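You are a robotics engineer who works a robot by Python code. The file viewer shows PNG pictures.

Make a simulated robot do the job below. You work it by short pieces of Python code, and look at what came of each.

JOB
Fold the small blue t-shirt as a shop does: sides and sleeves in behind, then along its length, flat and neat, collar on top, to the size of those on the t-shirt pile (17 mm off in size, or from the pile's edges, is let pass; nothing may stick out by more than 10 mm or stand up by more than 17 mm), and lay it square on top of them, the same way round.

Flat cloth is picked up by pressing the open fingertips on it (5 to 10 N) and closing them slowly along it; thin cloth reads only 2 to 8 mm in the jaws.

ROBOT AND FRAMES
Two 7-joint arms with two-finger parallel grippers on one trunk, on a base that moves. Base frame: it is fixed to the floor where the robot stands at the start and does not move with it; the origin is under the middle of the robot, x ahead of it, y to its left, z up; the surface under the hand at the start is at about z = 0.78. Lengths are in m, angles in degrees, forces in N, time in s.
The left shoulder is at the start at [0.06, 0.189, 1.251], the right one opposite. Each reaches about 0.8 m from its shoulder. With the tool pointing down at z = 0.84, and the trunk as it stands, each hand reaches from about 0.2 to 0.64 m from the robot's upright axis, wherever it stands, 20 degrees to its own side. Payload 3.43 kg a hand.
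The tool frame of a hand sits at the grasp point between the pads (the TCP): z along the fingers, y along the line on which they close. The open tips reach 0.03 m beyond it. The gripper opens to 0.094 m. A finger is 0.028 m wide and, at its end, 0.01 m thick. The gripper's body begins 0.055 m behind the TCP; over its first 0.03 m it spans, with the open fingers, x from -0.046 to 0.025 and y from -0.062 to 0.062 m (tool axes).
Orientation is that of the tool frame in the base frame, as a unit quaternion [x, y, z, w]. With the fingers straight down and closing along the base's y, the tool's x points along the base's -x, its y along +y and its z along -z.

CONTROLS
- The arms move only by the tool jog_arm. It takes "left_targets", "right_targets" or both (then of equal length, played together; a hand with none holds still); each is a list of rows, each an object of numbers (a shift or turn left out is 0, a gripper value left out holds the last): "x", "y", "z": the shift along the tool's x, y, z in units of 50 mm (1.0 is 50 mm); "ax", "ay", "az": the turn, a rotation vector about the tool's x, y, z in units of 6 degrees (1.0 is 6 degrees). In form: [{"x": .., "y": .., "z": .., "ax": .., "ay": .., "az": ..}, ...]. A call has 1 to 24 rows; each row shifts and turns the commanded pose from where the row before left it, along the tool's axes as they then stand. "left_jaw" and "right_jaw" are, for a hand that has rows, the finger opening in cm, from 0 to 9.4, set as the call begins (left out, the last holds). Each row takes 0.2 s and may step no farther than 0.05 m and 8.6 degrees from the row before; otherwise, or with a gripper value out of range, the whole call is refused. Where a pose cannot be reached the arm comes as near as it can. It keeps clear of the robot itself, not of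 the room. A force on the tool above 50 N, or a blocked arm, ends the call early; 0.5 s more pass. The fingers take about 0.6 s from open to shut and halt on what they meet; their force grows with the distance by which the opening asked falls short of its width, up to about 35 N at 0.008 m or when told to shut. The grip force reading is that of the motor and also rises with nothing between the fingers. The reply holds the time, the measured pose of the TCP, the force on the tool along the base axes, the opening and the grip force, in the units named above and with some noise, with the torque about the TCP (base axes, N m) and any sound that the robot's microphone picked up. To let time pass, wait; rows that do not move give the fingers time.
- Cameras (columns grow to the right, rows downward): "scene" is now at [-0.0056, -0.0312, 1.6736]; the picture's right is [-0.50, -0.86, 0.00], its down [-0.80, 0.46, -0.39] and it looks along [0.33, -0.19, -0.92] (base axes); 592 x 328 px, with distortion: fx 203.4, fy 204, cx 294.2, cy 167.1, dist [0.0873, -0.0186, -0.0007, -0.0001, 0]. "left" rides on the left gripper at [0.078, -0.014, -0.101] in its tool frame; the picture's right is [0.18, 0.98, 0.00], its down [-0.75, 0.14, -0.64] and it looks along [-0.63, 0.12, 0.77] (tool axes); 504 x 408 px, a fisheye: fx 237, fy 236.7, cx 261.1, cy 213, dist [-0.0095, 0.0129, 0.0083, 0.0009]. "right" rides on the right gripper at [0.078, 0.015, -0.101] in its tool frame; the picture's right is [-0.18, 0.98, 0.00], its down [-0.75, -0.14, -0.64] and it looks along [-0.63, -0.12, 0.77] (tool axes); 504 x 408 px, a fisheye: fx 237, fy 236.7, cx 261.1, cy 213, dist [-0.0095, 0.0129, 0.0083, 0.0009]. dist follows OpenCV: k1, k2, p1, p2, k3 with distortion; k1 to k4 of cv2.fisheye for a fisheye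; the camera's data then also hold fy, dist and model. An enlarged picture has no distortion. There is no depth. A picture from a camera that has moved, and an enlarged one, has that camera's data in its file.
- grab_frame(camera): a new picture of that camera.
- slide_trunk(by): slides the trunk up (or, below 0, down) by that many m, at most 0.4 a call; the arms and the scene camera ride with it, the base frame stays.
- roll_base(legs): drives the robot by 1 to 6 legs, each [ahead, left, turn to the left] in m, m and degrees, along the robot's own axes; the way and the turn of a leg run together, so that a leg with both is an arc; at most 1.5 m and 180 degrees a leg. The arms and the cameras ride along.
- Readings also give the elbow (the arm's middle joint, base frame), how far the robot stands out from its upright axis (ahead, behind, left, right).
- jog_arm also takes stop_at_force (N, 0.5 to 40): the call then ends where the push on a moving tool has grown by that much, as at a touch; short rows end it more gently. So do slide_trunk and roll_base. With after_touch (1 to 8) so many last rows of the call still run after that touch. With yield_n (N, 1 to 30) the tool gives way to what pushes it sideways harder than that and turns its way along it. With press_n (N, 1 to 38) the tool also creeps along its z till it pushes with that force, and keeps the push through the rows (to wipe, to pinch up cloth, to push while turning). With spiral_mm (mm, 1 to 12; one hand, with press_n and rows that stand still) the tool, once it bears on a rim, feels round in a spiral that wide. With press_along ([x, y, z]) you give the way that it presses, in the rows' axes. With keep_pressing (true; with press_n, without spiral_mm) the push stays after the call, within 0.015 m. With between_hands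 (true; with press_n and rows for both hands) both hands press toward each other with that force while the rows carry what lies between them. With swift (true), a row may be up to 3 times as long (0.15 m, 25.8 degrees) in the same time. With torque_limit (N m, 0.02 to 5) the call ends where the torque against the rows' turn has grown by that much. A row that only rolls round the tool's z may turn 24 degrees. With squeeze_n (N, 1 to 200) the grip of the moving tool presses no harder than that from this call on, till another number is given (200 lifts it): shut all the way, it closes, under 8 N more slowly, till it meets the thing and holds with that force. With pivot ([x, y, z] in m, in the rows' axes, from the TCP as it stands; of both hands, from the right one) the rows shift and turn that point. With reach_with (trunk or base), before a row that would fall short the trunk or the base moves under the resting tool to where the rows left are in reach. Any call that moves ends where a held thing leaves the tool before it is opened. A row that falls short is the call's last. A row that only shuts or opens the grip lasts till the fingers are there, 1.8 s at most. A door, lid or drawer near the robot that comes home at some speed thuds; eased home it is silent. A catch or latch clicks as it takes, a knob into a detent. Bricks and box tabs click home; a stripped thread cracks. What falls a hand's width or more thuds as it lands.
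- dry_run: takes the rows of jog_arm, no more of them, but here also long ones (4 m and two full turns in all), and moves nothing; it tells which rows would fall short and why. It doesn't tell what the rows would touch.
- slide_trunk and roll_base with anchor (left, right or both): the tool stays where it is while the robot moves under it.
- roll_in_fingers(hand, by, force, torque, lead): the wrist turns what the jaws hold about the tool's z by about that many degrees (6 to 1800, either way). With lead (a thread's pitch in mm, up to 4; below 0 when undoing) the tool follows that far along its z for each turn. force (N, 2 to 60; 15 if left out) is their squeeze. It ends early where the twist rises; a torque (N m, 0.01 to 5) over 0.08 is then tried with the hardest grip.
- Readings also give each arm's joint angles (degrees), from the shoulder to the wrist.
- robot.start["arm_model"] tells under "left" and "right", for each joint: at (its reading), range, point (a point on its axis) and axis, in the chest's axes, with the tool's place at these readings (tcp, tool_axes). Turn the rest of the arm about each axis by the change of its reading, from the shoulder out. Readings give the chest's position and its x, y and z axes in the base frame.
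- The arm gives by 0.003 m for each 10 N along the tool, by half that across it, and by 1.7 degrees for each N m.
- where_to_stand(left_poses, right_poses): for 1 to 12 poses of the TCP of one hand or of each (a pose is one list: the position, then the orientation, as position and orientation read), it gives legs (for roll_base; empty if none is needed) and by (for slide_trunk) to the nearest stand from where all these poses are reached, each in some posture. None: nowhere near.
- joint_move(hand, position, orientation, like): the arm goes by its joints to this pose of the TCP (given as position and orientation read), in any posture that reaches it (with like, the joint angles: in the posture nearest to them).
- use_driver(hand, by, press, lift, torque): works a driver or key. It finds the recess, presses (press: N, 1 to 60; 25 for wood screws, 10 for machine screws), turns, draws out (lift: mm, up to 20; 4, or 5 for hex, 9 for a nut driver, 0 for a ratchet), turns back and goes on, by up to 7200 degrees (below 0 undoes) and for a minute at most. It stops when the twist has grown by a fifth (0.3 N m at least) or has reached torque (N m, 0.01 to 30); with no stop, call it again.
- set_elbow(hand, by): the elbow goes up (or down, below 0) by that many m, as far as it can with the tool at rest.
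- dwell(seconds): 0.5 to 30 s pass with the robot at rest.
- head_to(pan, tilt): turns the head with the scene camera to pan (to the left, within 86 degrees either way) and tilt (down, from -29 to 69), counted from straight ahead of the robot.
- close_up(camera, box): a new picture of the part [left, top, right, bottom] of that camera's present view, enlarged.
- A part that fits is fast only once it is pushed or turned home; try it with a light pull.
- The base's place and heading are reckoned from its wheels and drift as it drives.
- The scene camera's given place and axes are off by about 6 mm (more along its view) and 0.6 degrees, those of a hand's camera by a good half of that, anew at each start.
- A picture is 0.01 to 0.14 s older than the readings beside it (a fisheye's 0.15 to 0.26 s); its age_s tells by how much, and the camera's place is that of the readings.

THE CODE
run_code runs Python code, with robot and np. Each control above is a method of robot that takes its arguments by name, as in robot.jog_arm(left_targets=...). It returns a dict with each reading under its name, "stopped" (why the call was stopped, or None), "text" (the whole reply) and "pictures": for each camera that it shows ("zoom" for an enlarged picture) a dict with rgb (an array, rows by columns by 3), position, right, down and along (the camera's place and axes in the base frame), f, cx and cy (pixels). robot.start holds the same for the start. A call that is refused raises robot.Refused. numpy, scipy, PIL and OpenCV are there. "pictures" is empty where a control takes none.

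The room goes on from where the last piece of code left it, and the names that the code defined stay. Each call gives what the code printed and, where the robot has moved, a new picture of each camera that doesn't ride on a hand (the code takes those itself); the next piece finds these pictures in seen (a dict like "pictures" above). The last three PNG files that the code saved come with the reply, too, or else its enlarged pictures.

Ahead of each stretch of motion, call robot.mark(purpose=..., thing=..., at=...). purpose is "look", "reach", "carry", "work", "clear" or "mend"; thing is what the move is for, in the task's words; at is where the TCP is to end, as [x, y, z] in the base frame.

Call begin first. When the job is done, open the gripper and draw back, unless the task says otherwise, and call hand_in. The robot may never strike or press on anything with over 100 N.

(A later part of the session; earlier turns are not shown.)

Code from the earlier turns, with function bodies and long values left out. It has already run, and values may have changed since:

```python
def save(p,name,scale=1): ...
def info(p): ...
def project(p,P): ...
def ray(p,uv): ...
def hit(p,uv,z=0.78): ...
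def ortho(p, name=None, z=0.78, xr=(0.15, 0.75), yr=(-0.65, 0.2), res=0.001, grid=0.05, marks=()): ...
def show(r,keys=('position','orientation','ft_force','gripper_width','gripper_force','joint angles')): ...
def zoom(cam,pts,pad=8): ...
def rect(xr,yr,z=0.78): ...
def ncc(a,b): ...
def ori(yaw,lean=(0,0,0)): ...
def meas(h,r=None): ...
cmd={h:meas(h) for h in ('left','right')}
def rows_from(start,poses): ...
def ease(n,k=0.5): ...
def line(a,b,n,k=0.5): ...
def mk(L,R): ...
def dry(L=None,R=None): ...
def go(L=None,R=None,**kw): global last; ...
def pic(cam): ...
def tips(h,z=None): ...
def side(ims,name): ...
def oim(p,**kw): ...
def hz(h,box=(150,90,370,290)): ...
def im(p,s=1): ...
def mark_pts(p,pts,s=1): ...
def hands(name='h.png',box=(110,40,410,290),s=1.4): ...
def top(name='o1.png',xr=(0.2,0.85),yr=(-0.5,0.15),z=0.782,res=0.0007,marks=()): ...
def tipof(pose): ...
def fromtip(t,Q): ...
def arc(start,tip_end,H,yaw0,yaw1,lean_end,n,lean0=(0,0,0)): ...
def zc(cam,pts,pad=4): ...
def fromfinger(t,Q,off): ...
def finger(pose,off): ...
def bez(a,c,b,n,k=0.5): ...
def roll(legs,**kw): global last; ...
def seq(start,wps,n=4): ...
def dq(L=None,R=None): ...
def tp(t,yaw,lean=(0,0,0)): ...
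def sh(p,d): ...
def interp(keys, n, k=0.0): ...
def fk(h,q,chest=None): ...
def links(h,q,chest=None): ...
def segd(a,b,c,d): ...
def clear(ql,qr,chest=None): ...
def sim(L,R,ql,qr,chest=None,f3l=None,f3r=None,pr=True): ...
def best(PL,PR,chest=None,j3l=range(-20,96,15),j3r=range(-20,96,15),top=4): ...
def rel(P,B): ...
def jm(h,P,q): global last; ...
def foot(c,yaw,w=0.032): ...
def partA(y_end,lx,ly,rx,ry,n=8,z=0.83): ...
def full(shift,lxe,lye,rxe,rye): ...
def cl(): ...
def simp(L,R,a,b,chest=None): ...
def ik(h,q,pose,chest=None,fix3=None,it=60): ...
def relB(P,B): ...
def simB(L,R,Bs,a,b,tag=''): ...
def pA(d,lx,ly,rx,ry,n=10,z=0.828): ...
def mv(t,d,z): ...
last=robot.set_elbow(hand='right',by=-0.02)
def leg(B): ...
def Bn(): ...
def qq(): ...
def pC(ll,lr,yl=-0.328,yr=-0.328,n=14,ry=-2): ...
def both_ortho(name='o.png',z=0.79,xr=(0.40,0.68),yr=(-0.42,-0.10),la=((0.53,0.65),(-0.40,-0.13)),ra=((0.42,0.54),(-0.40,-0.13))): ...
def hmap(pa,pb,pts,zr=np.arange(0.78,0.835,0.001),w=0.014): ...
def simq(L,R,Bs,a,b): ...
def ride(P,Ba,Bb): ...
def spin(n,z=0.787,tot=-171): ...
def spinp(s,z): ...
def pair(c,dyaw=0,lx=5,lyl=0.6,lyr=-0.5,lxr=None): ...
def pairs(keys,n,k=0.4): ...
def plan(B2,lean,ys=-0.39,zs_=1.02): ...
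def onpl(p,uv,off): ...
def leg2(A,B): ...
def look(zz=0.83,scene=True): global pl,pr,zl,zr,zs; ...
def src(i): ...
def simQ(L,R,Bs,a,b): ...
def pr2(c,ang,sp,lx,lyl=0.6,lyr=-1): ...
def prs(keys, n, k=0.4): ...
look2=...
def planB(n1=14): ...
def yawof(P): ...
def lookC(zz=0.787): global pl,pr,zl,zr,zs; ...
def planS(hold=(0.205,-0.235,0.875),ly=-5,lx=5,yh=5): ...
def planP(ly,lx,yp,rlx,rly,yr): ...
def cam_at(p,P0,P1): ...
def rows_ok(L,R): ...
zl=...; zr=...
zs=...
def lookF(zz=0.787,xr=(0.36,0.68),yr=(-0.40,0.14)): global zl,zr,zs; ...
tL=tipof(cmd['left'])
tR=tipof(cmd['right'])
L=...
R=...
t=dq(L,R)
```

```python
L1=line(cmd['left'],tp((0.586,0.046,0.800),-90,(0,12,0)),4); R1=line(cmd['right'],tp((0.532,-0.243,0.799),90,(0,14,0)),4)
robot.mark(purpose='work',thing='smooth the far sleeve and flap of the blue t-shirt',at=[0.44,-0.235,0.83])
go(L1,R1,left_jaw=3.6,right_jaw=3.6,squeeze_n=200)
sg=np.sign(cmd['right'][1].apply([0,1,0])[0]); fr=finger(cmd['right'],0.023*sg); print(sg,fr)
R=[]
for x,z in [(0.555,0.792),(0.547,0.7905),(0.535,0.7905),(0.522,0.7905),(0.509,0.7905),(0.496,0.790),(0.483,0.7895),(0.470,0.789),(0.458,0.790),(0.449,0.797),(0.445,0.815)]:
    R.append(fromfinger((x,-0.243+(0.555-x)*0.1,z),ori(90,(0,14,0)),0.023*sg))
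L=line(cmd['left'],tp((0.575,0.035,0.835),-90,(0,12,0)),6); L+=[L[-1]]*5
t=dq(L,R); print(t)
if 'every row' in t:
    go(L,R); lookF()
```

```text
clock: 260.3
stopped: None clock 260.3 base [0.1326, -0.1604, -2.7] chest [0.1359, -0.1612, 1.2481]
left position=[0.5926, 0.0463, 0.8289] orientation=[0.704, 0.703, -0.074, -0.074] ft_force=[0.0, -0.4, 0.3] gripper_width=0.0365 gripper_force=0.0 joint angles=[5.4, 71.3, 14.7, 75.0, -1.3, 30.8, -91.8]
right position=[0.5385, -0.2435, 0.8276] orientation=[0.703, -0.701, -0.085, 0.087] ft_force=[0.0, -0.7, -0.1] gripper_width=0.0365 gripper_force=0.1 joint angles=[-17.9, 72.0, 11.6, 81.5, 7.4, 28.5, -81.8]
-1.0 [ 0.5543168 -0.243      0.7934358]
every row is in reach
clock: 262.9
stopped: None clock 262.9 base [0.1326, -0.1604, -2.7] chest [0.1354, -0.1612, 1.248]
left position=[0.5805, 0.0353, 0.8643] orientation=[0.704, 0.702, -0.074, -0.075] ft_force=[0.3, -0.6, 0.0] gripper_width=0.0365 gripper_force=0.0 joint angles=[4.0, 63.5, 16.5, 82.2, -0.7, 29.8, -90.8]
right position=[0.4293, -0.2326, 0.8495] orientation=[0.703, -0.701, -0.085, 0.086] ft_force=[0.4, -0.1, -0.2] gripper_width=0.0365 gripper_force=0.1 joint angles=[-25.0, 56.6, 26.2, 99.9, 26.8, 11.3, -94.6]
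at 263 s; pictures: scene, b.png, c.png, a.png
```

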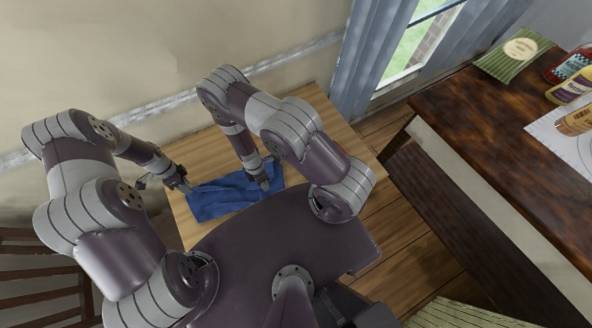

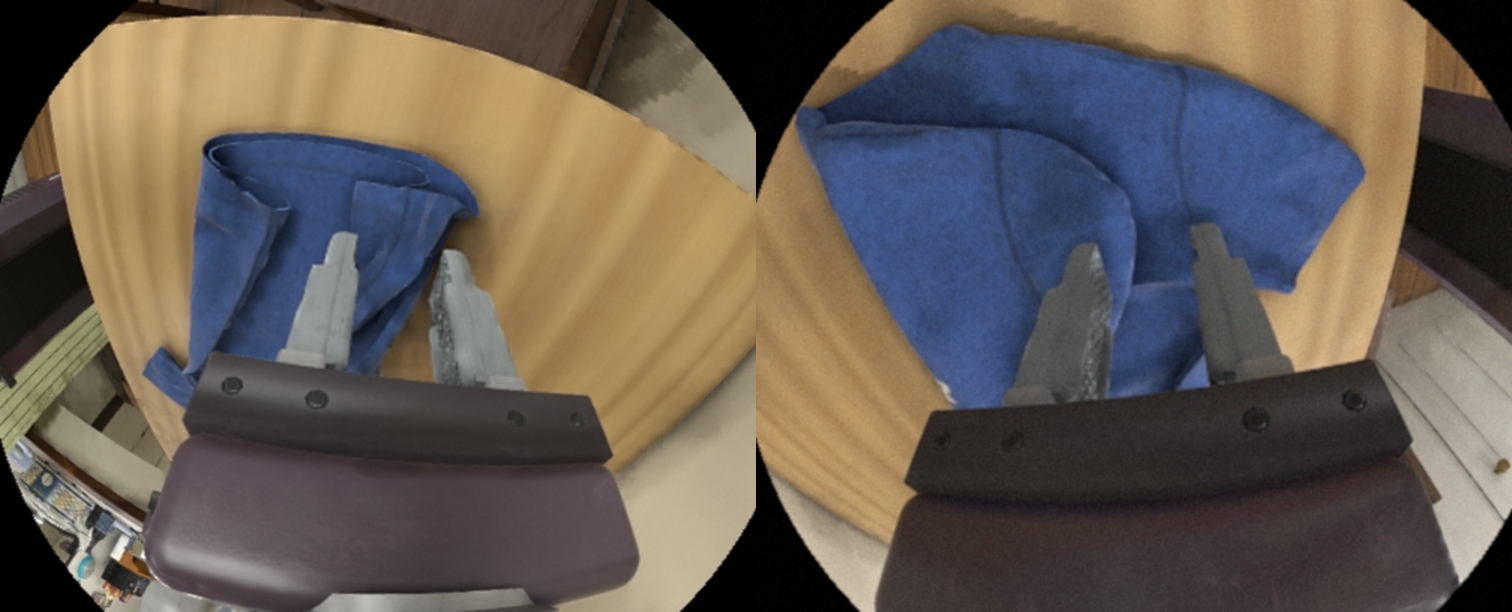

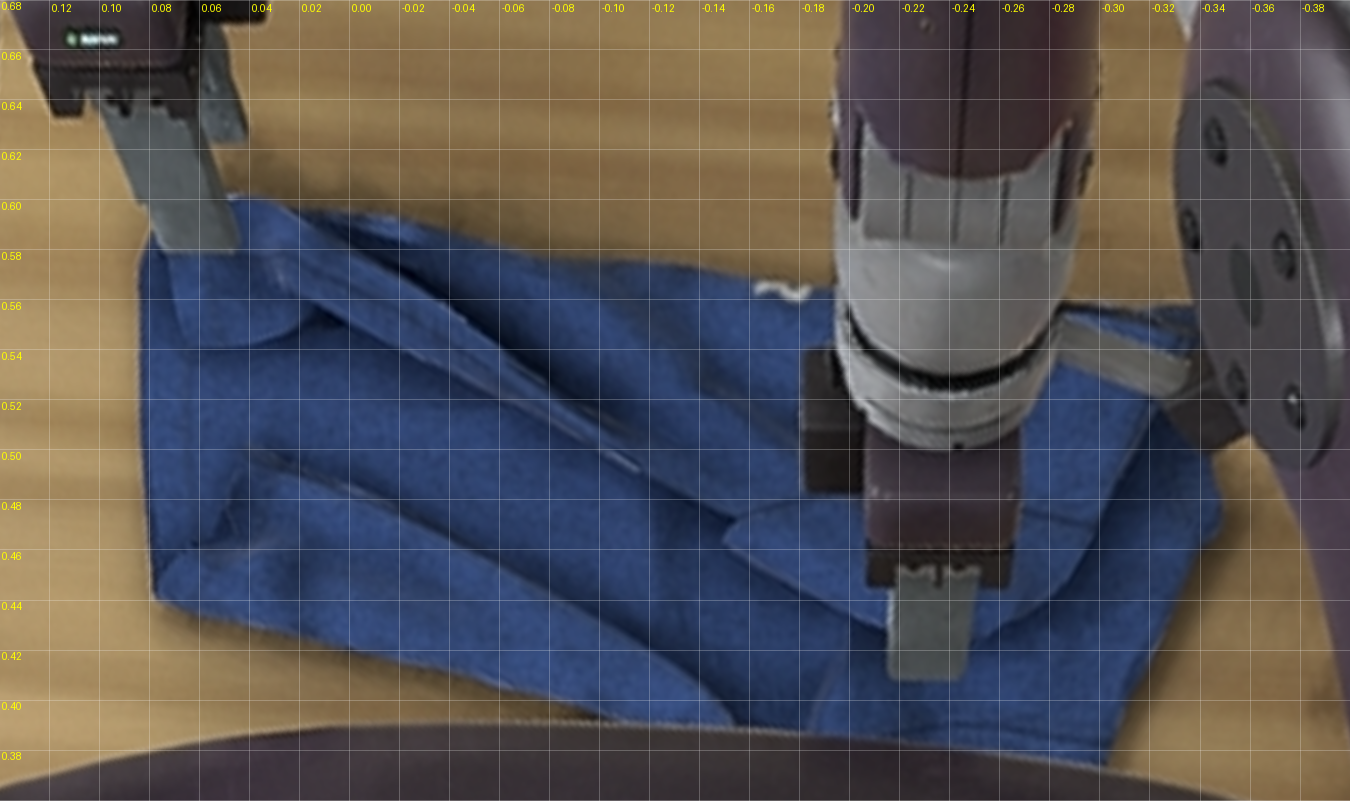

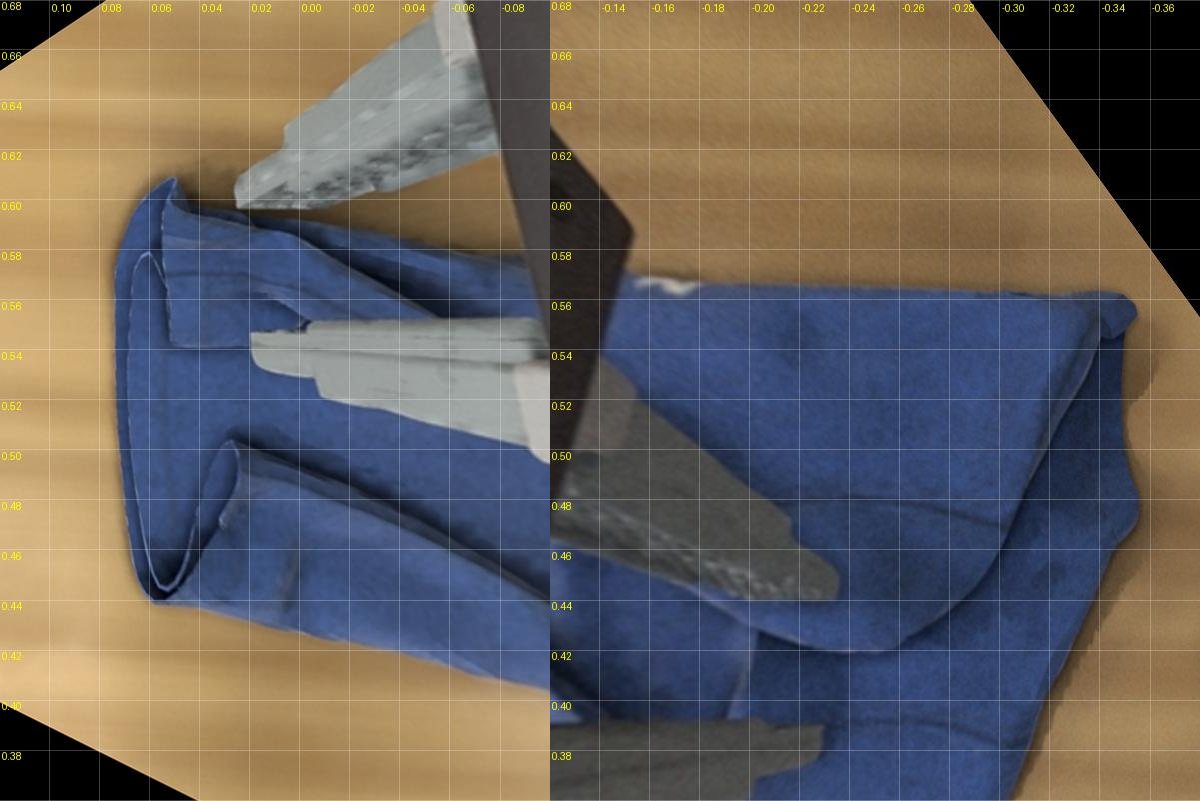

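```python
gR=tp((0.523,-0.25,0.786),90,(0,0,0))
R=bez(cmd['right'],(0.52,-0.25,0.875),gR,8,0.7)
t=dq(None,R); print(t)
robot.mark(purpose='mend',thing='far fold of the blue t-shirt, drawing it back out',at=[0.603,-0.252,0.82])
go(None,R,right_jaw=3.0)
go(None,[cmd['right']]*4,press_n=7)
if last['right_ft_force'][2]>4:
    go(None,[cmd['right']]*7,press_n=7,right_jaw=0,squeeze_n=7)
side([im(hz('right',(130,40,400,260)),1.6)],'a.png')
```

```text
every row is in reach
clock: 264.9
stopped: None clock 264.9 base [0.1326, -0.1604, -2.7] chest [0.1362, -0.1613, 1.2479]
left position=[0.5807, 0.0352, 0.8642] orientation=[0.704, 0.703, -0.074, -0.074] ft_force=[0.0, -0.6, 0.2] gripper_width=0.0365 gripper_force=0.1 joint angles=[4.0, 63.4, 16.5, 82.3, -0.7, 29.7, -90.8]
right position=[0.5231, -0.2507, 0.8166] orientation=[0.708, -0.706, -0.003, 0.002] ft_force=[0.2, -0.4, 0.0] gripper_width=0.0304 gripper_force=0.1 joint angles=[-19.4, 65.9, 19.4, 92.1, 3.7, 2.7, -77.1]
clock: 265.9
stopped: None clock 265.9 base [0.1326, -0.1604, -2.7] chest [0.1352, -0.1612, 1.2481]
left position=[0.5804, 0.0351, 0.8643] orientation=[0.704, 0.703, -0.074, -0.074] ft_force=[0.1, -0.7, 0.1] gripper_width=0.0365 gripper_force=0.1 joint angles=[4.0, 63.5, 16.5, 82.2, -0.7, 29.7, -90.8]
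right position=[0.5228, -0.2503, 0.8121] orientation=[0.708, -0.706, 0.001, 0.001] ft_force=[-1.7, 0.0, 8.5] gripper_width=0.0304 gripper_force=0.0 joint angles=[-19.6, 66.7, 19.6, 91.5, -4.1, 2.2, -69.1]
clock: 269.3
stopped: None clock 269.3 base [0.1326, -0.1604, -2.6] chest [0.1351, -0.161, 1.248]
left position=[0.5805, 0.0353, 0.8644] orientation=[0.704, 0.703, -0.074, -0.074] ft_force=[0.1, -0.9, 0.2] gripper_width=0.0365 gripper_force=0.0 joint angles=[4.0, 63.4, 16.5, 82.2, -0.7, 29.8, -90.8]
right position=[0.5228, -0.2497, 0.812] orientation=[-0.707, 0.708, -0.002, 0.002] ft_force=[-0.5, -1.4, 8.7] gripper_width=0.0064 gripper_force=4.3 joint angles=[-19.6, 66.6, 19.7, 91.5, -3.9, 1.7, -68.9]
at 269 s; pictures: scene, a.png
```

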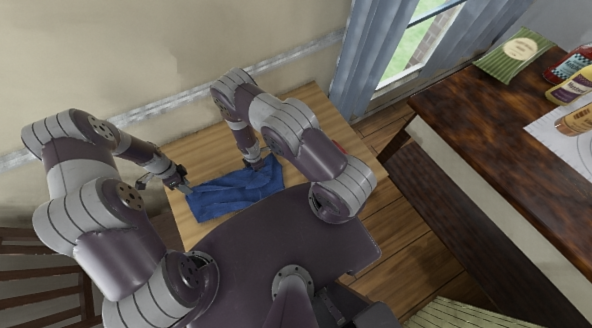

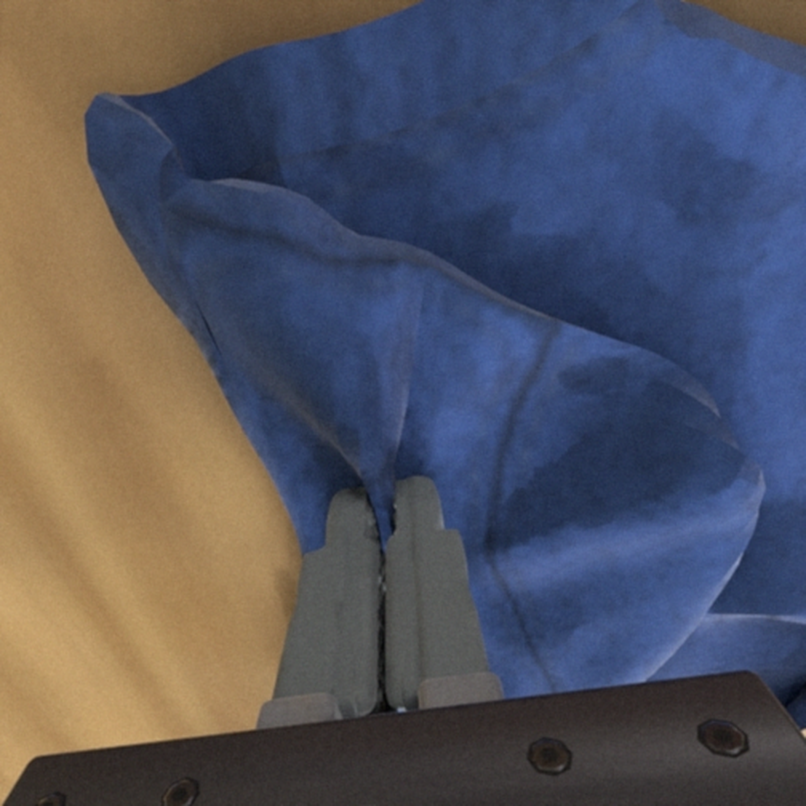

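```python
tR=tipof(cmd['right'])
R=interp([[0,*tR,90,0,0],[0.5,tR[0]+0.004,tR[1],0.802,90,0,0],[1,0.555,-0.251,0.814,90,0,0]],7,0.4)
go(None,R,right_jaw=0,squeeze_n=18); lookF()
side([im(hz('right',(130,40,400,260)),1.6)],'a.png')
```

```text
clock: 271.1
stopped: None clock 271.1 base [0.1326, -0.1604, -2.7] chest [0.1359, -0.1613, 1.2479]
left position=[0.5807, 0.0352, 0.8643] orientation=[0.704, 0.703, -0.074, -0.074] ft_force=[0.3, -0.3, 0.2] gripper_width=0.0365 gripper_force=0.2 joint angles=[4.0, 63.4, 16.5, 82.4, -0.7, 29.7, -90.8]
right position=[0.5554, -0.2514, 0.8415] orientation=[-0.706, 0.708, 0.001, -0.004] ft_force=[0.0, -0.2, -0.7] gripper_width=0.0046 gripper_force=18.5 joint angles=[-18.0, 64.3, 16.2, 90.0, -0.7, 9.8, -73.8]
at 271 s; pictures: scene, b.png, c.png, a.png
```

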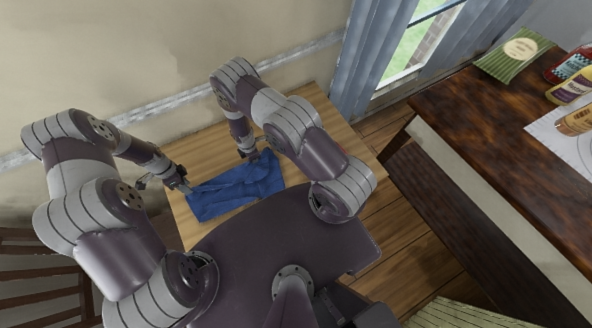

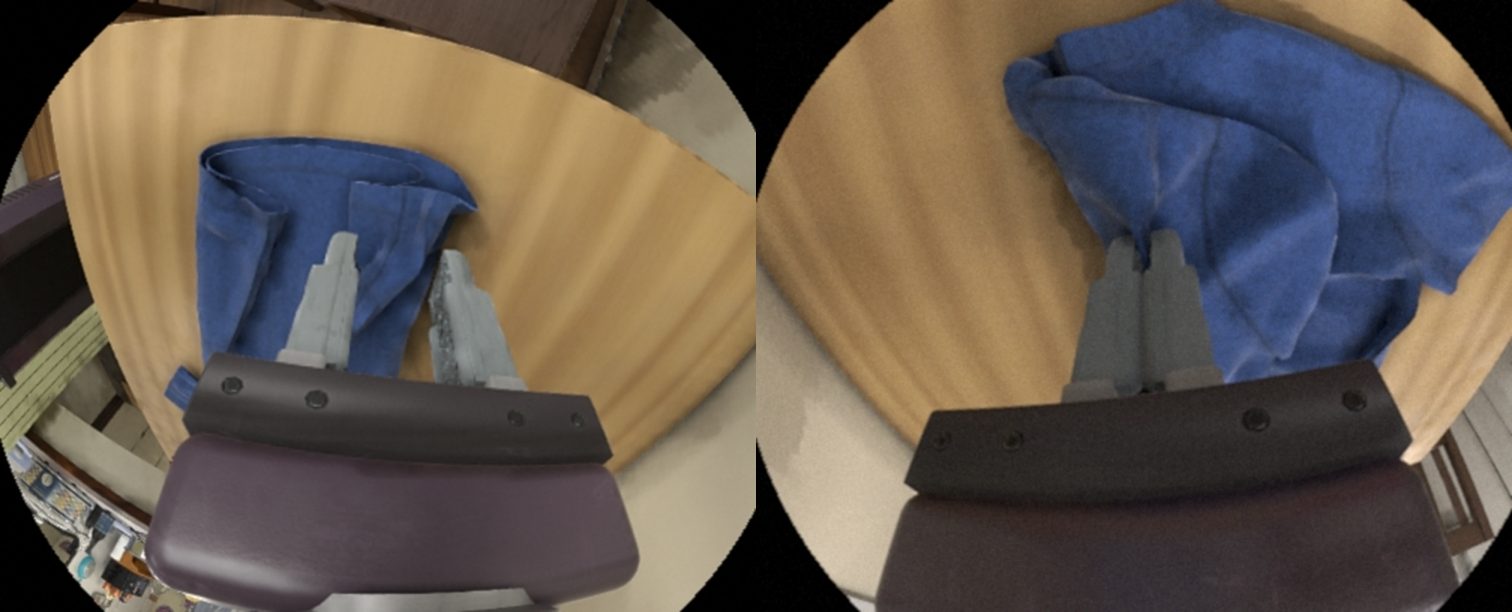

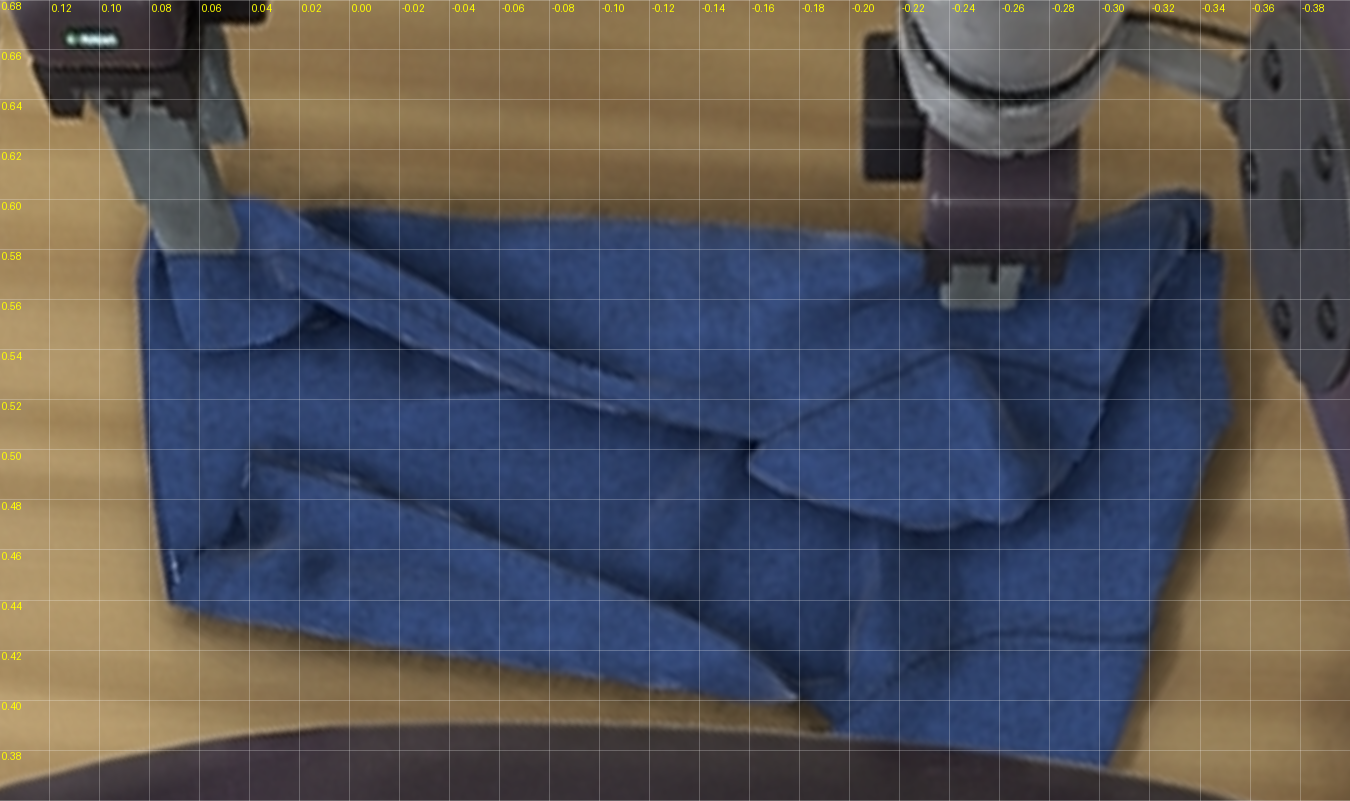

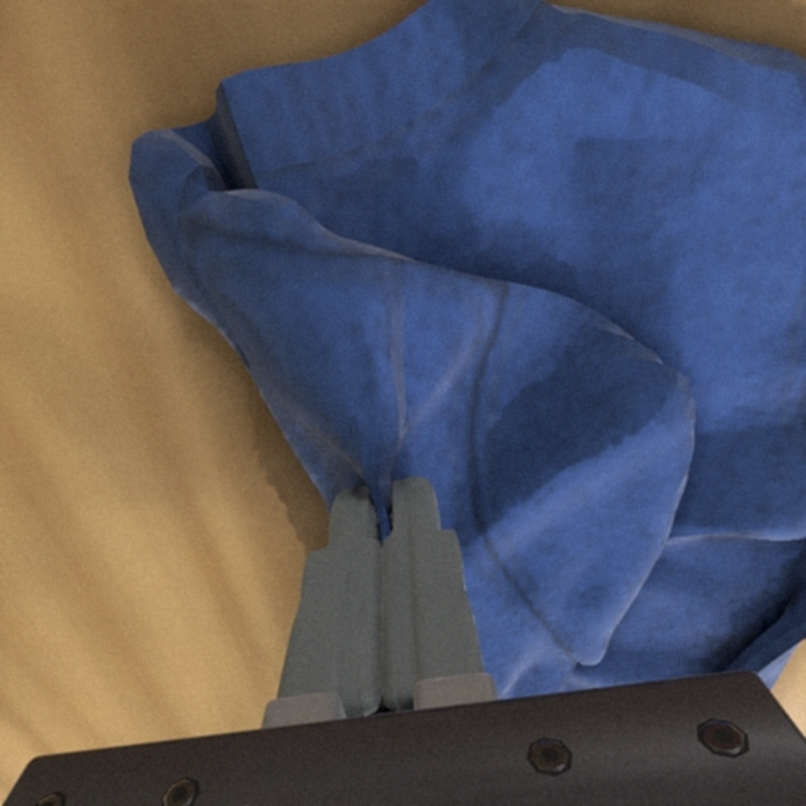

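```python
gL=tp((0.474,-0.10,0.784),-90,(-3,0,0))
L=bez(cmd['left'],(0.48,-0.09,0.875),gL,9,0.7)
a,b,w2,e2,mj=simQ(L,[cmd['right']]*9,Bn(),*qq()); print(a.round(),b.round(),w2,e2,mj); t=dq(L,None); print(t)
if 'every row' in t and w2>8:
    go(L,None,left_jaw=2.2,squeeze_n=200)
    go([cmd['left']]*4,None,press_n=9,keep_pressing=True)
    tR=tipof(cmd['right'])
    R=line(cmd['right'],tp(tR+[0.02,-0.016,0.012],90,(0,0,0)),8,0.2)
    if last['left_ft_force'][2]>6:
        go(None,R,right_jaw=0,squeeze_n=3,stop_at_force=7)
    lookF()
    side([im(hz('right',(130,40,400,260)),1.6)],'a.png')
```

```text
[ -20.   40.   68.   68.   48.    4. -116.] [-18.  64.  16.  90.   0.   9. -75.] 66 0.0 26
every row is in reach
clock: 273.5
stopped: None clock 273.5 base [0.1326, -0.1604, -2.6] chest [0.1354, -0.162, 1.2482]
left position=[0.4732, -0.0986, 0.8137] orientation=[0.707, 0.707, -0.017, 0.018] ft_force=[0.3, -0.3, 0.0] gripper_width=0.0226 gripper_force=0.1 joint angles=[-20.1, 39.4, 69.4, 67.4, 46.2, 3.5, -113.4]
right position=[0.555, -0.2517, 0.8414] orientation=[-0.706, 0.708, 0.001, -0.004] ft_force=[-0.3, -0.3, -0.6] gripper_width=0.0046 gripper_force=18.6 joint angles=[-18.0, 64.4, 16.2, 90.0, -0.7, 9.8, -73.8]
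clock: 274.5
stopped: None clock 274.5 base [0.1326, -0.1604, -2.7] chest [0.135, -0.1621, 1.2482]
left position=[0.4739, -0.0989, 0.8117] orientation=[0.707, 0.707, -0.018, 0.017] ft_force=[0.4, -0.8, 8.5] gripper_width=0.0215 gripper_force=0.1 joint angles=[-20.0, 40.6, 68.2, 67.7, 45.8, 3.6, -113.1]
right position=[0.555, -0.2519, 0.8413] orientation=[-0.706, 0.708, 0.001, -0.004] ft_force=[-0.1, -0.2, -0.8] gripper_width=0.0046 gripper_force=18.3 joint angles=[-18.0, 64.5, 16.2, 89.9, -0.7, 9.8, -73.8]
clock: 276.4
stopped: None clock 276.4 base [0.1326, -0.1604, -2.6] chest [0.135, -0.162, 1.2482]
left position=[0.474, -0.099, 0.8117] orientation=[0.707, 0.707, -0.018, 0.017] ft_force=[0.6, -1.2, 8.1] gripper_width=0.0215 gripper_force=0.0 joint angles=[-20.1, 40.5, 68.3, 67.6, 45.8, 3.6, -113.1]
right position=[0.574, -0.2673, 0.8539] orientation=[0.707, -0.707, -0.003, 0.004] ft_force=[-1.1, 1.4, -1.0] gripper_width=0.0058 gripper_force=4.6 joint angles=[-15.0, 63.9, 14.8, 88.5, -0.1, 13.3, -77.4]
at 277 s; pictures: scene, b.png, c.png, a.png
```

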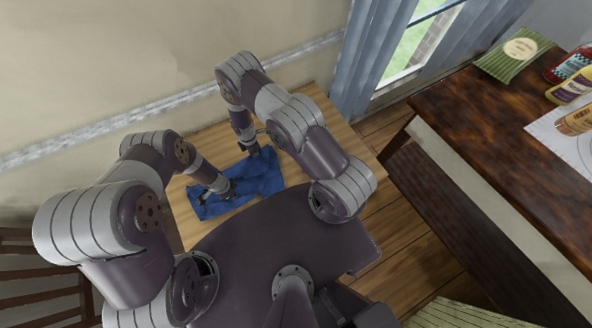

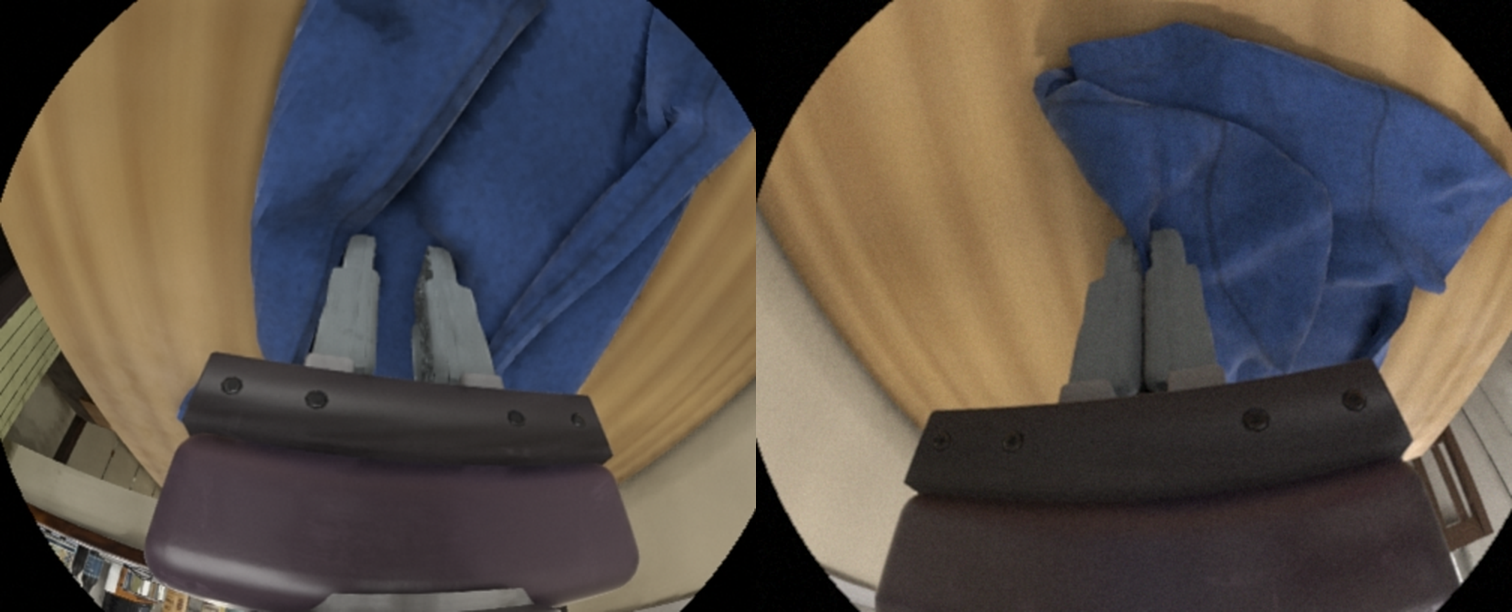

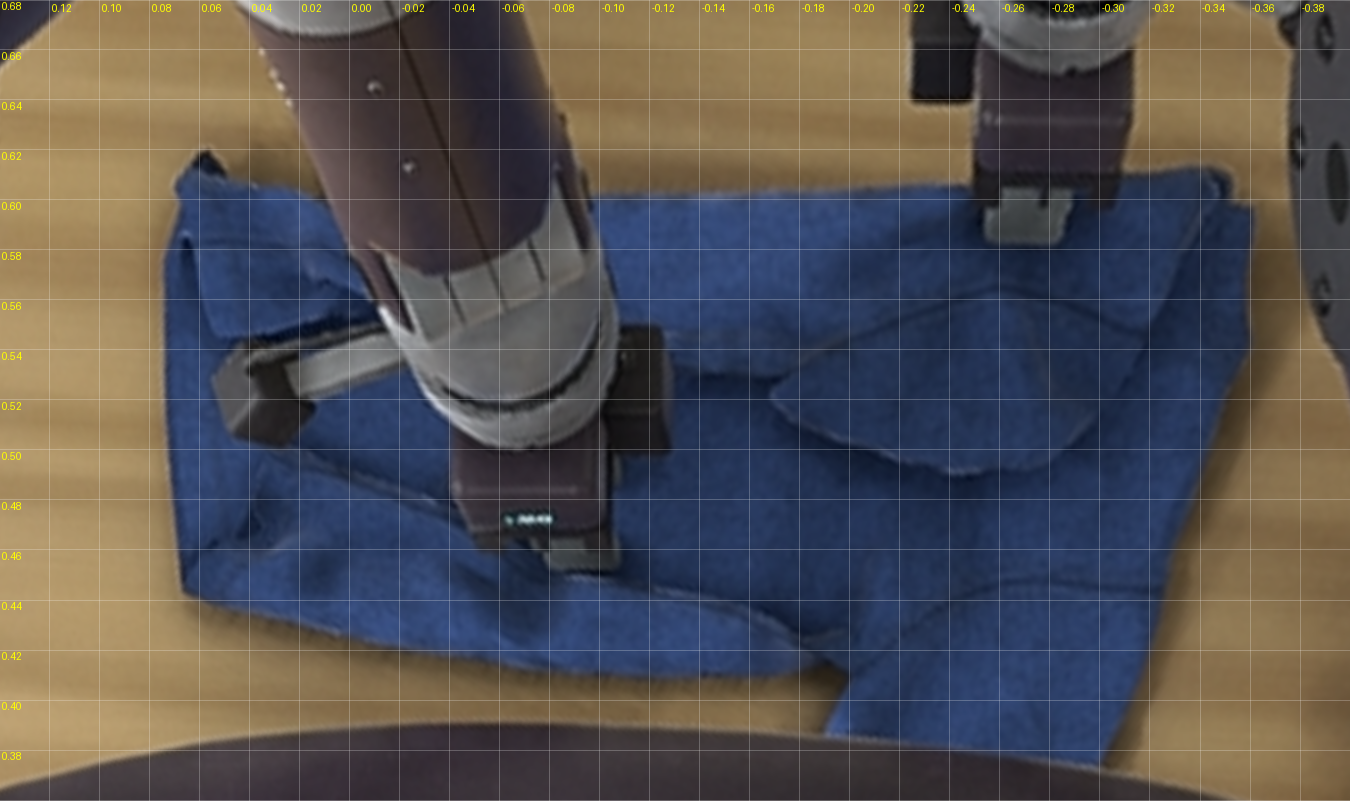

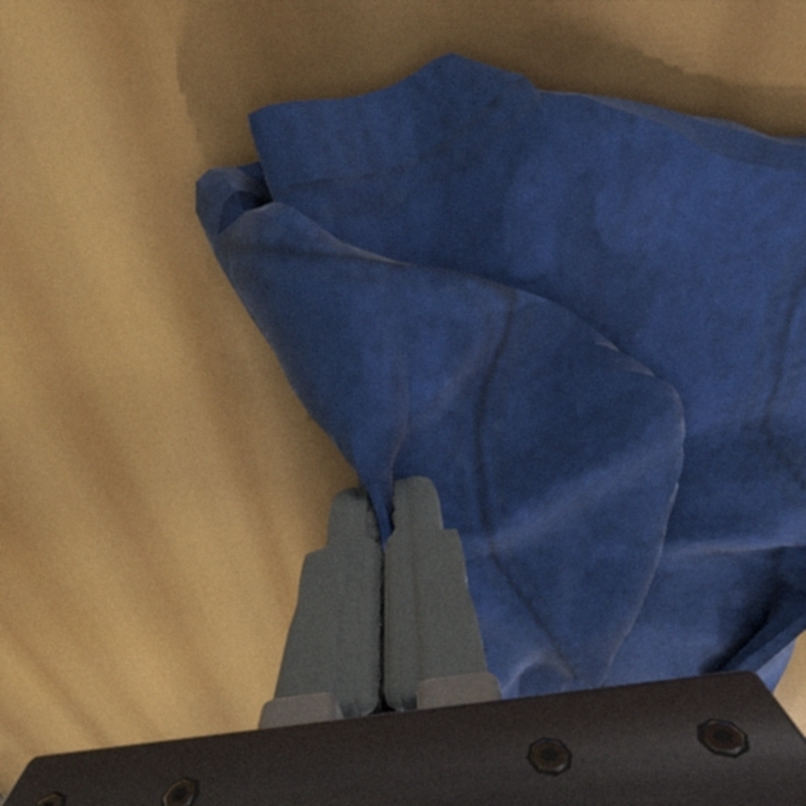

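```python
print(meas('left'), meas('right'))
print(last['text'])
```

```text
(array([ 0.474 , -0.099 ,  0.8117]), Rotation.from_matrix(array([[-0.00003499,  0.999999  , -0.00141356],
                            [ 0.99877538, -0.00003499, -0.04947461],
                            [-0.04947461, -0.00141356, -0.99877438]]))) (array([ 0.574 , -0.2673,  0.8539]), Rotation.from_matrix(array([[ 0.000007  , -0.99995099, -0.00990074],
                            [-0.999999  ,  0.000007  , -0.00141439],
                            [ 0.00141439,  0.00990074, -0.99994999]])))
clock: 276.4
left_position: [0.474, -0.099, 0.8117]
left_orientation: [0.707, 0.707, -0.018, 0.017]
left_ft_force: [0.6, -1.2, 8.1]
left_still pressing with: 9
left_ft_torque: [0.16, 0.1, -0.01]
left_gripper_width: 0.0215
left_gripper_force: 0.0
left_joint angles: [-20.1, 40.5, 68.3, 67.6, 45.8, 3.6, -113.1]
left_elbow: [0.4249, -0.0689, 1.285]
right_position: [0.574, -0.2673, 0.8539]
right_orientation: [0.707, -0.707, -0.003, 0.004]
right_ft_force: [-1.1, 1.4, -1.0]
right_ft_torque: [0.07, 0.0, -0.02]
right_gripper_width: 0.0058
right_gripper_force: 4.6
right_joint angles: [-15.0, 63.9, 14.8, 88.5, -0.1, 13.3, -77.4]
right_elbow: [0.4821, -0.2871, 1.3159]
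right joints allow a turn about the tool's z of: [250.0, -90.0]
trunk travel left (down, up): [-0.821, 0.169]
robot x, y, heading: [0.1326, -0.1604, -2.6]
stands out: [0.5, 0.25, 0.27, 0.27]
chest position: [0.135, -0.162, 1.2482]
chest axes: [[0.999, -0.0445, -0.0015], [0.0445, 0.999, 0.0001], [0.0015, -0.0001, 1.0]]
head pan, tilt: [-30.2, 67.2]
stops so far: 1
at 277 s; pictures: none, as the robot has not moved
```

```python
lookF(0.787,(0.30,0.70),(-0.40,0.14))
```

```text
at 277 s; pictures: b.png, c.png, a.png
```

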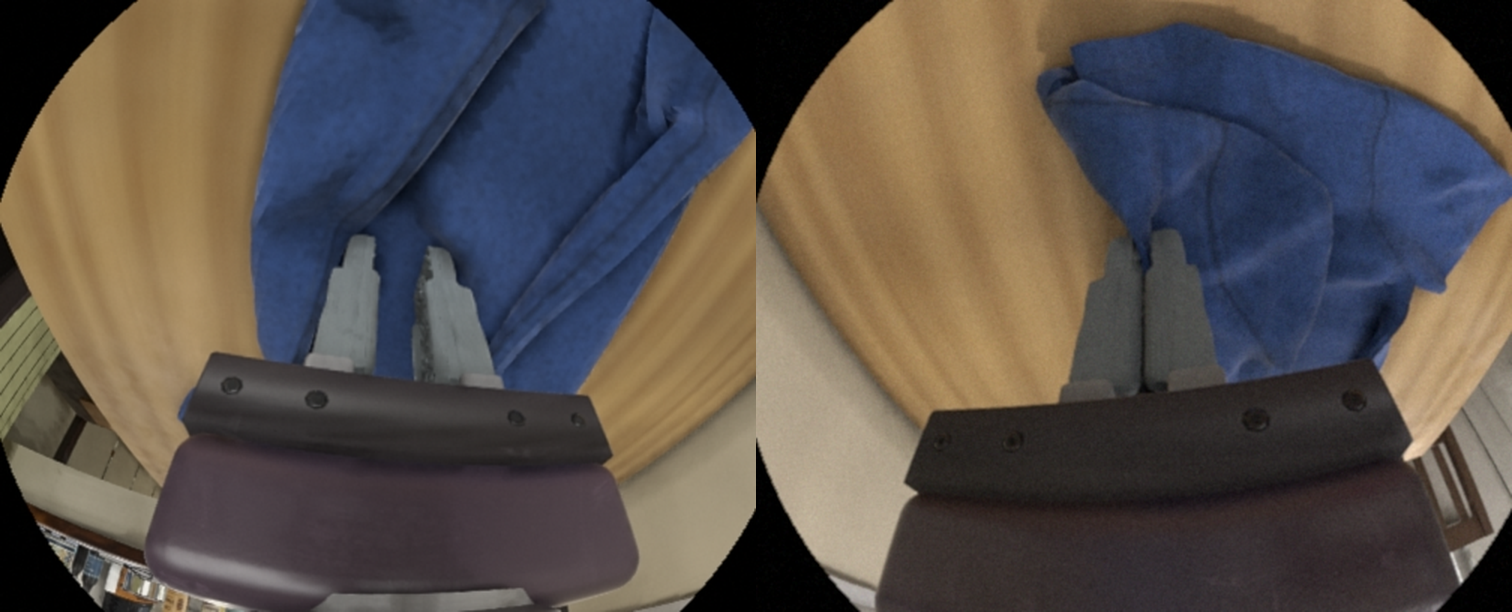

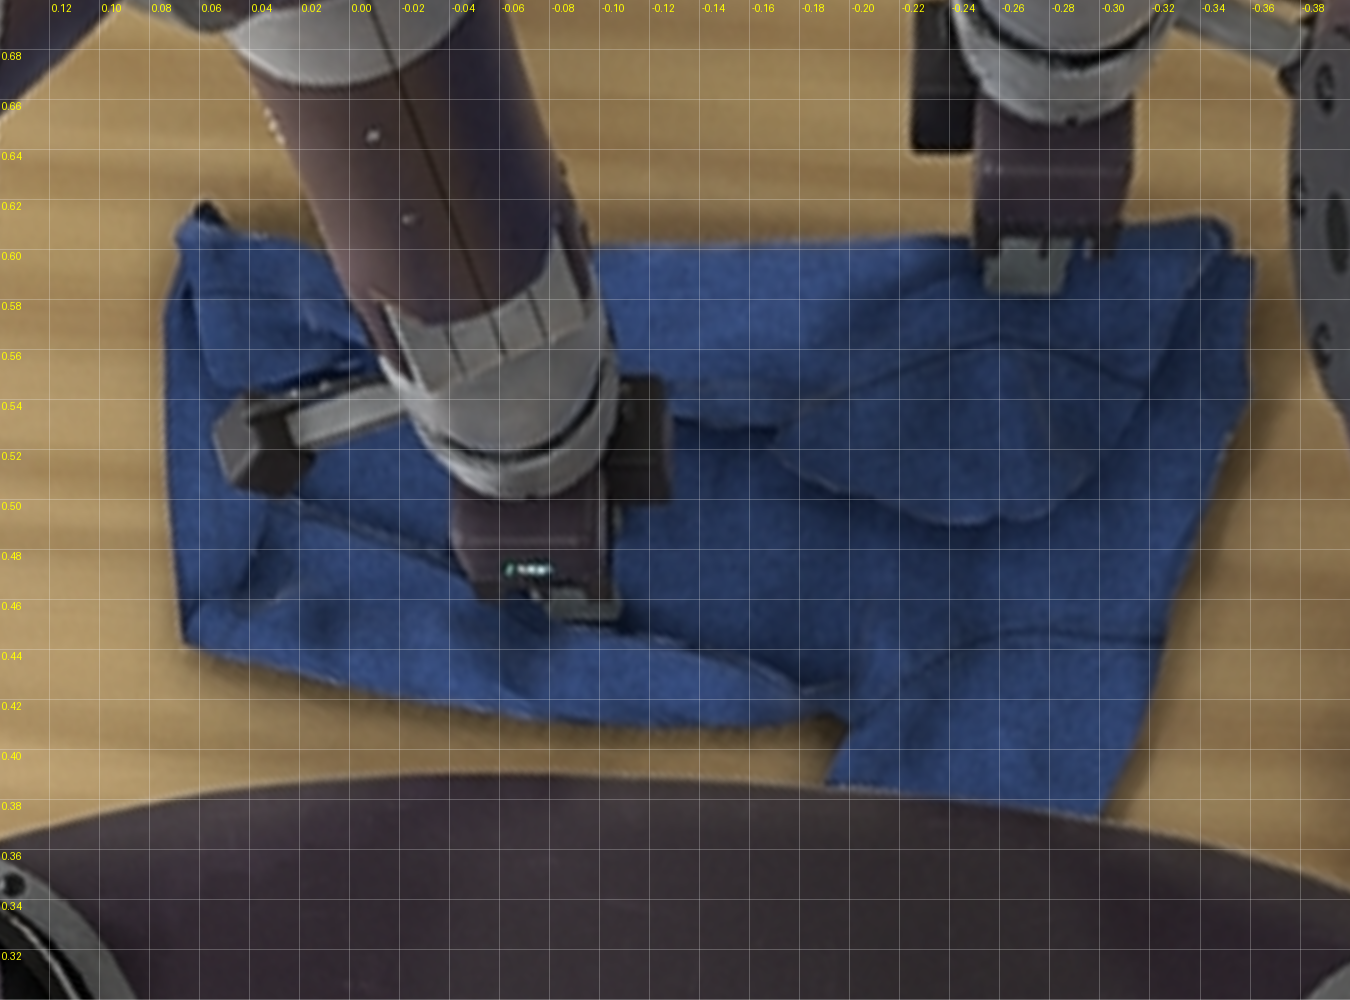

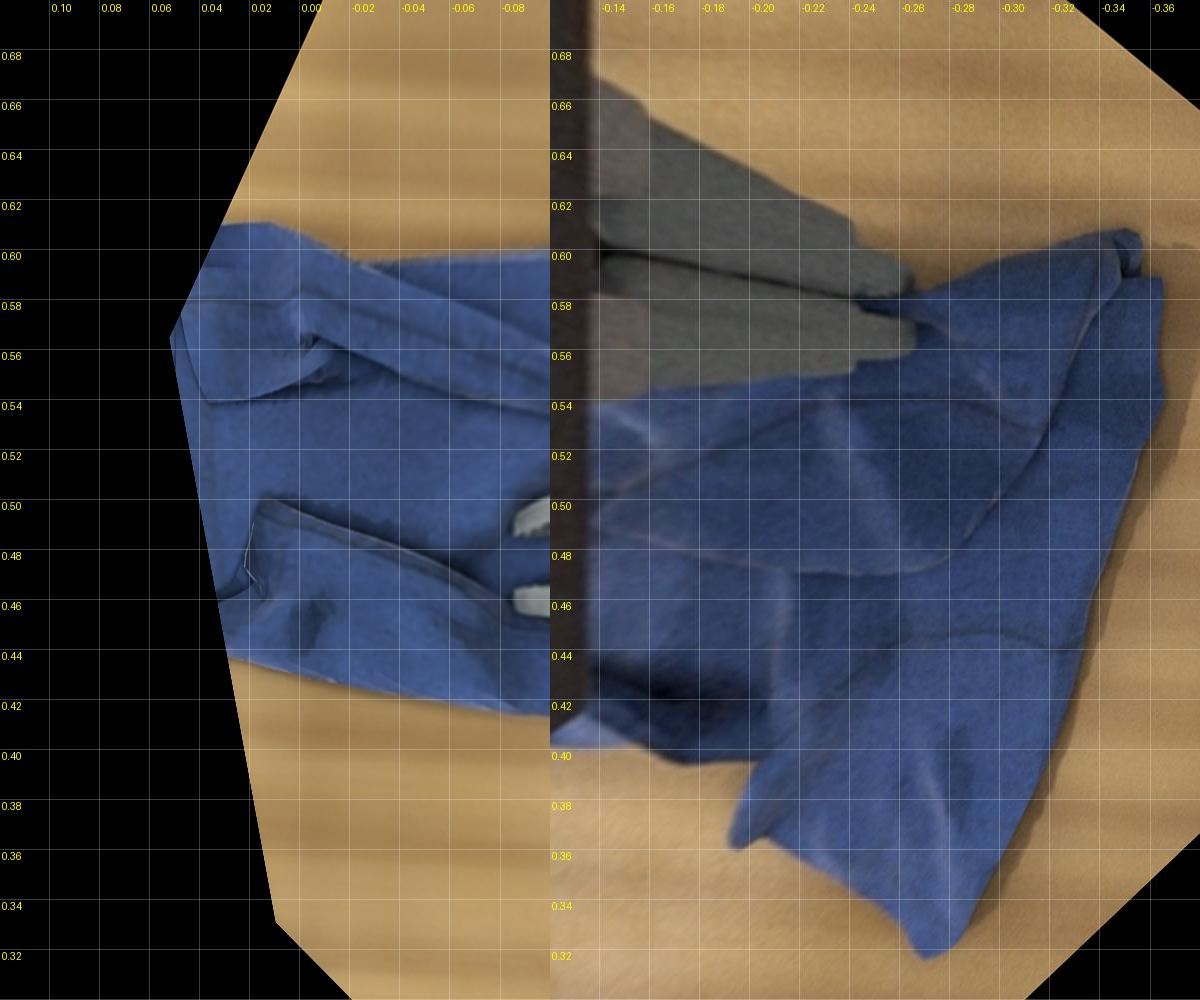

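```python
print(cl())
```

```text
(np.float64(0.089), 'body', 'body')
at 277 s; pictures: none, as the robot has not moved
```

```python
L0=meas('left'); R0_=meas('right'); B=Bn()
a0,b0=qq()
for pin in ((0.44,-0.26),(0.43,-0.25),(0.44,-0.23)):
  for yaw in (-90,-60,-30,0):
    for lx,ly in ((0,0),(-15,0),(-25,0),(-15,-10),(0,-10)):
        Lp=tp([pin[0],pin[1],0.785],yaw,(lx,ly,0))
        Ls=bez(L0,[0.45,-0.18,0.87],Lp,8)
        a,b,c,e,m=simQ(Ls,[R0_]*8,B,a0,b0)
        print(pin,yaw,lx,ly,c,e,m)
```

```text
(0.44, -0.26) -90 0 0 -24 0.0001 13
(0.44, -0.26) -90 -15 0 10 0.0 14
(0.44, -0.26) -90 -25 0 19 0.0001 0
(0.44, -0.26) -90 -15 -10 24 0.0001 0
(0.44, -0.26) -90 0 -10 -30 0.0001 27
(0.44, -0.26) -60 0 0 -24 0.0001 13
(0.44, -0.26) -60 -15 0 16 0.0 20
(0.44, -0.26) -60 -25 0 28 0.0 0
(0.44, -0.26) -60 -15 -10 29 0.0001 0
(0.44, -0.26) -60 0 -10 -26 0.0001 26
(0.44, -0.26) -30 0 0 -24 0.0001 13
(0.44, -0.26) -30 -15 0 28 0.0 26
(0.44, -0.26) -30 -25 0 38 0.0 8
(0.44, -0.26) -30 -15 -10 40 0.0001 0
(0.44, -0.26) -30 0 -10 -20 0.0001 25
(0.44, -0.26) 0 0 0 -25 0.0051 0
(0.44, -0.26) 0 -15 0 26 0.0 29
(0.44, -0.26) 0 -25 0 29 0.0 17
(0.44, -0.26) 0 -15 -10 43 0.0001 0
(0.44, -0.26) 0 0 -10 -13 0.0001 24
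(0.43, -0.25) -90 0 0 -25 0.0011 13
(0.43, -0.25) -90 -15 0 20 0.0 8
(0.43, -0.25) -90 -25 0 29 0.0 0
(0.43, -0.25) -90 -15 -10 32 0.006 0
(0.43, -0.25) -90 0 -10 -27 0.0001 27
(0.43, -0.25) -60 0 0 -25 0.0019 13
(0.43, -0.25) -60 -15 0 26 0.0 14
(0.43, -0.25) -60 -25 0 37 0.0 0
(0.43, -0.25) -60 -15 -10 38 0.0001 0
(0.43, -0.25) -60 0 -10 -21 0.0001 26
(0.43, -0.25) -30 0 0 -25 0.0021 13
(0.43, -0.25) -30 -15 0 37 0.0 20
(0.43, -0.25) -30 -25 0 46 0.0 3
(0.43, -0.25) -30 -15 -10 47 0.0001 0
(0.43, -0.25) -30 0 -10 -14 0.0001 25
(0.43, -0.25) 0 0 0 -25 0.0022 13
(0.43, -0.25) 0 -15 0 35 0.0 26
(0.43, -0.25) 0 -25 0 39 0.0 12
(0.43, -0.25) 0 -15 -10 51 0.0001 0
(0.43, -0.25) 0 0 -10 -6 0.0001 23
(0.44, -0.23) -90 0 0 -14 0.0001 30
(0.44, -0.23) -90 -15 0 22 0.0 6
(0.44, -0.23) -90 -25 0 33 0.0001 0
(0.44, -0.23) -90 -15 -10 33 0.0079 0
(0.44, -0.23) -90 0 -10 -9 0.0001 27
(0.44, -0.23) -60 0 0 -14 0.0001 30
(0.44, -0.23) -60 -15 0 30 0.0 12
(0.44, -0.23) -60 -25 0 42 0.0 0
(0.44, -0.23) -60 -15 -10 41 0.0001 0
(0.44, -0.23) -60 0 -10 -3 0.0001 26
(0.44, -0.23) -30 0 0 -14 0.0001 30
(0.44, -0.23) -30 -15 0 40 0.0 18
(0.44, -0.23) -30 -25 0 50 0.0 3
(0.44, -0.23) -30 -15 -10 51 0.0001 0
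(0.44, -0.23) -30 0 -10 3 0.0001 25
(0.44, -0.23) 0 0 0 -14 0.0001 30
(0.44, -0.23) 0 -15 0 31 0.0 25
(0.44, -0.23) 0 -25 0 38 0.0 13
(0.44, -0.23) 0 -15 -10 49 0.0001 0
(0.44, -0.23) 0 0 -10 10 0.0 23
at 277 s; pictures: none, as the robot has not moved
```

```python
for h in cmd: cmd[h]=meas(h)
Lp=tp([0.435,-0.255,0.793],-60,(-15,-4,0))
L0=cmd['left']
up=sh(L0,[0,0,0.012])
Ls=[up]+bez(up,[0.452,-0.20,0.89],Lp,9)
print(simQ(Ls,[cmd['right']]*len(Ls),Bn(),*qq())[2:], dq(Ls,None))
robot.mark(purpose='mend',thing='small blue t-shirt: pin its near shoulder',at=[float(v) for v in Lp[0]])
go(Ls,None,left_jaw=1.5)
def down(h): return [float(v) for v in cmd[h][1].inv().apply([0,0,-1])]
go([cmd['left']]*5,None,press_n=8,press_along=down('left'),keep_pressing=True)
look2((0.32,0.68),(-0.40,-0.12),0.787,0.0005)
```

```text
(20, 0.0, 7) every row is in reach
clock: 279.4
stopped: None clock 279.4 base [0.1326, -0.1604, -2.7] chest [0.1352, -0.1624, 1.2482]
left position=[0.4322, -0.2473, 0.8191] orientation=[0.497, 0.857, -0.093, 0.096] ft_force=[0.1, -0.4, 0.0] gripper_width=0.0136 gripper_force=0.1 joint angles=[-43.0, 32.4, 89.4, 42.9, 77.9, 7.4, -91.5]
right position=[0.5751, -0.2682, 0.8537] orientation=[0.707, -0.707, -0.001, 0.004] ft_force=[0.1, -0.4, -0.2] gripper_width=0.0058 gripper_force=4.4 joint angles=[-15.0, 63.9, 14.7, 88.3, -0.5, 13.4, -77.0]
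clock: 280.6
stopped: None clock 280.6 base [0.1326, -0.1604, -2.6] chest [0.1344, -0.1624, 1.2481]
left position=[0.4334, -0.2477, 0.8142] orientation=[0.497, 0.857, -0.092, 0.098] ft_force=[-1.3, 0.1, 8.5] gripper_width=0.0133 gripper_force=0.1 joint angles=[-43.0, 33.9, 89.5, 41.3, 77.8, 7.3, -91.6]
right position=[0.5749, -0.268, 0.8537] orientation=[0.707, -0.707, -0.001, 0.004] ft_force=[0.2, -0.3, -0.3] gripper_width=0.0058 gripper_force=4.7 joint angles=[-15.0, 64.0, 14.7, 88.2, -0.5, 13.5, -77.0]
at 281 s; pictures: scene, b.png, a.png, c.png
```

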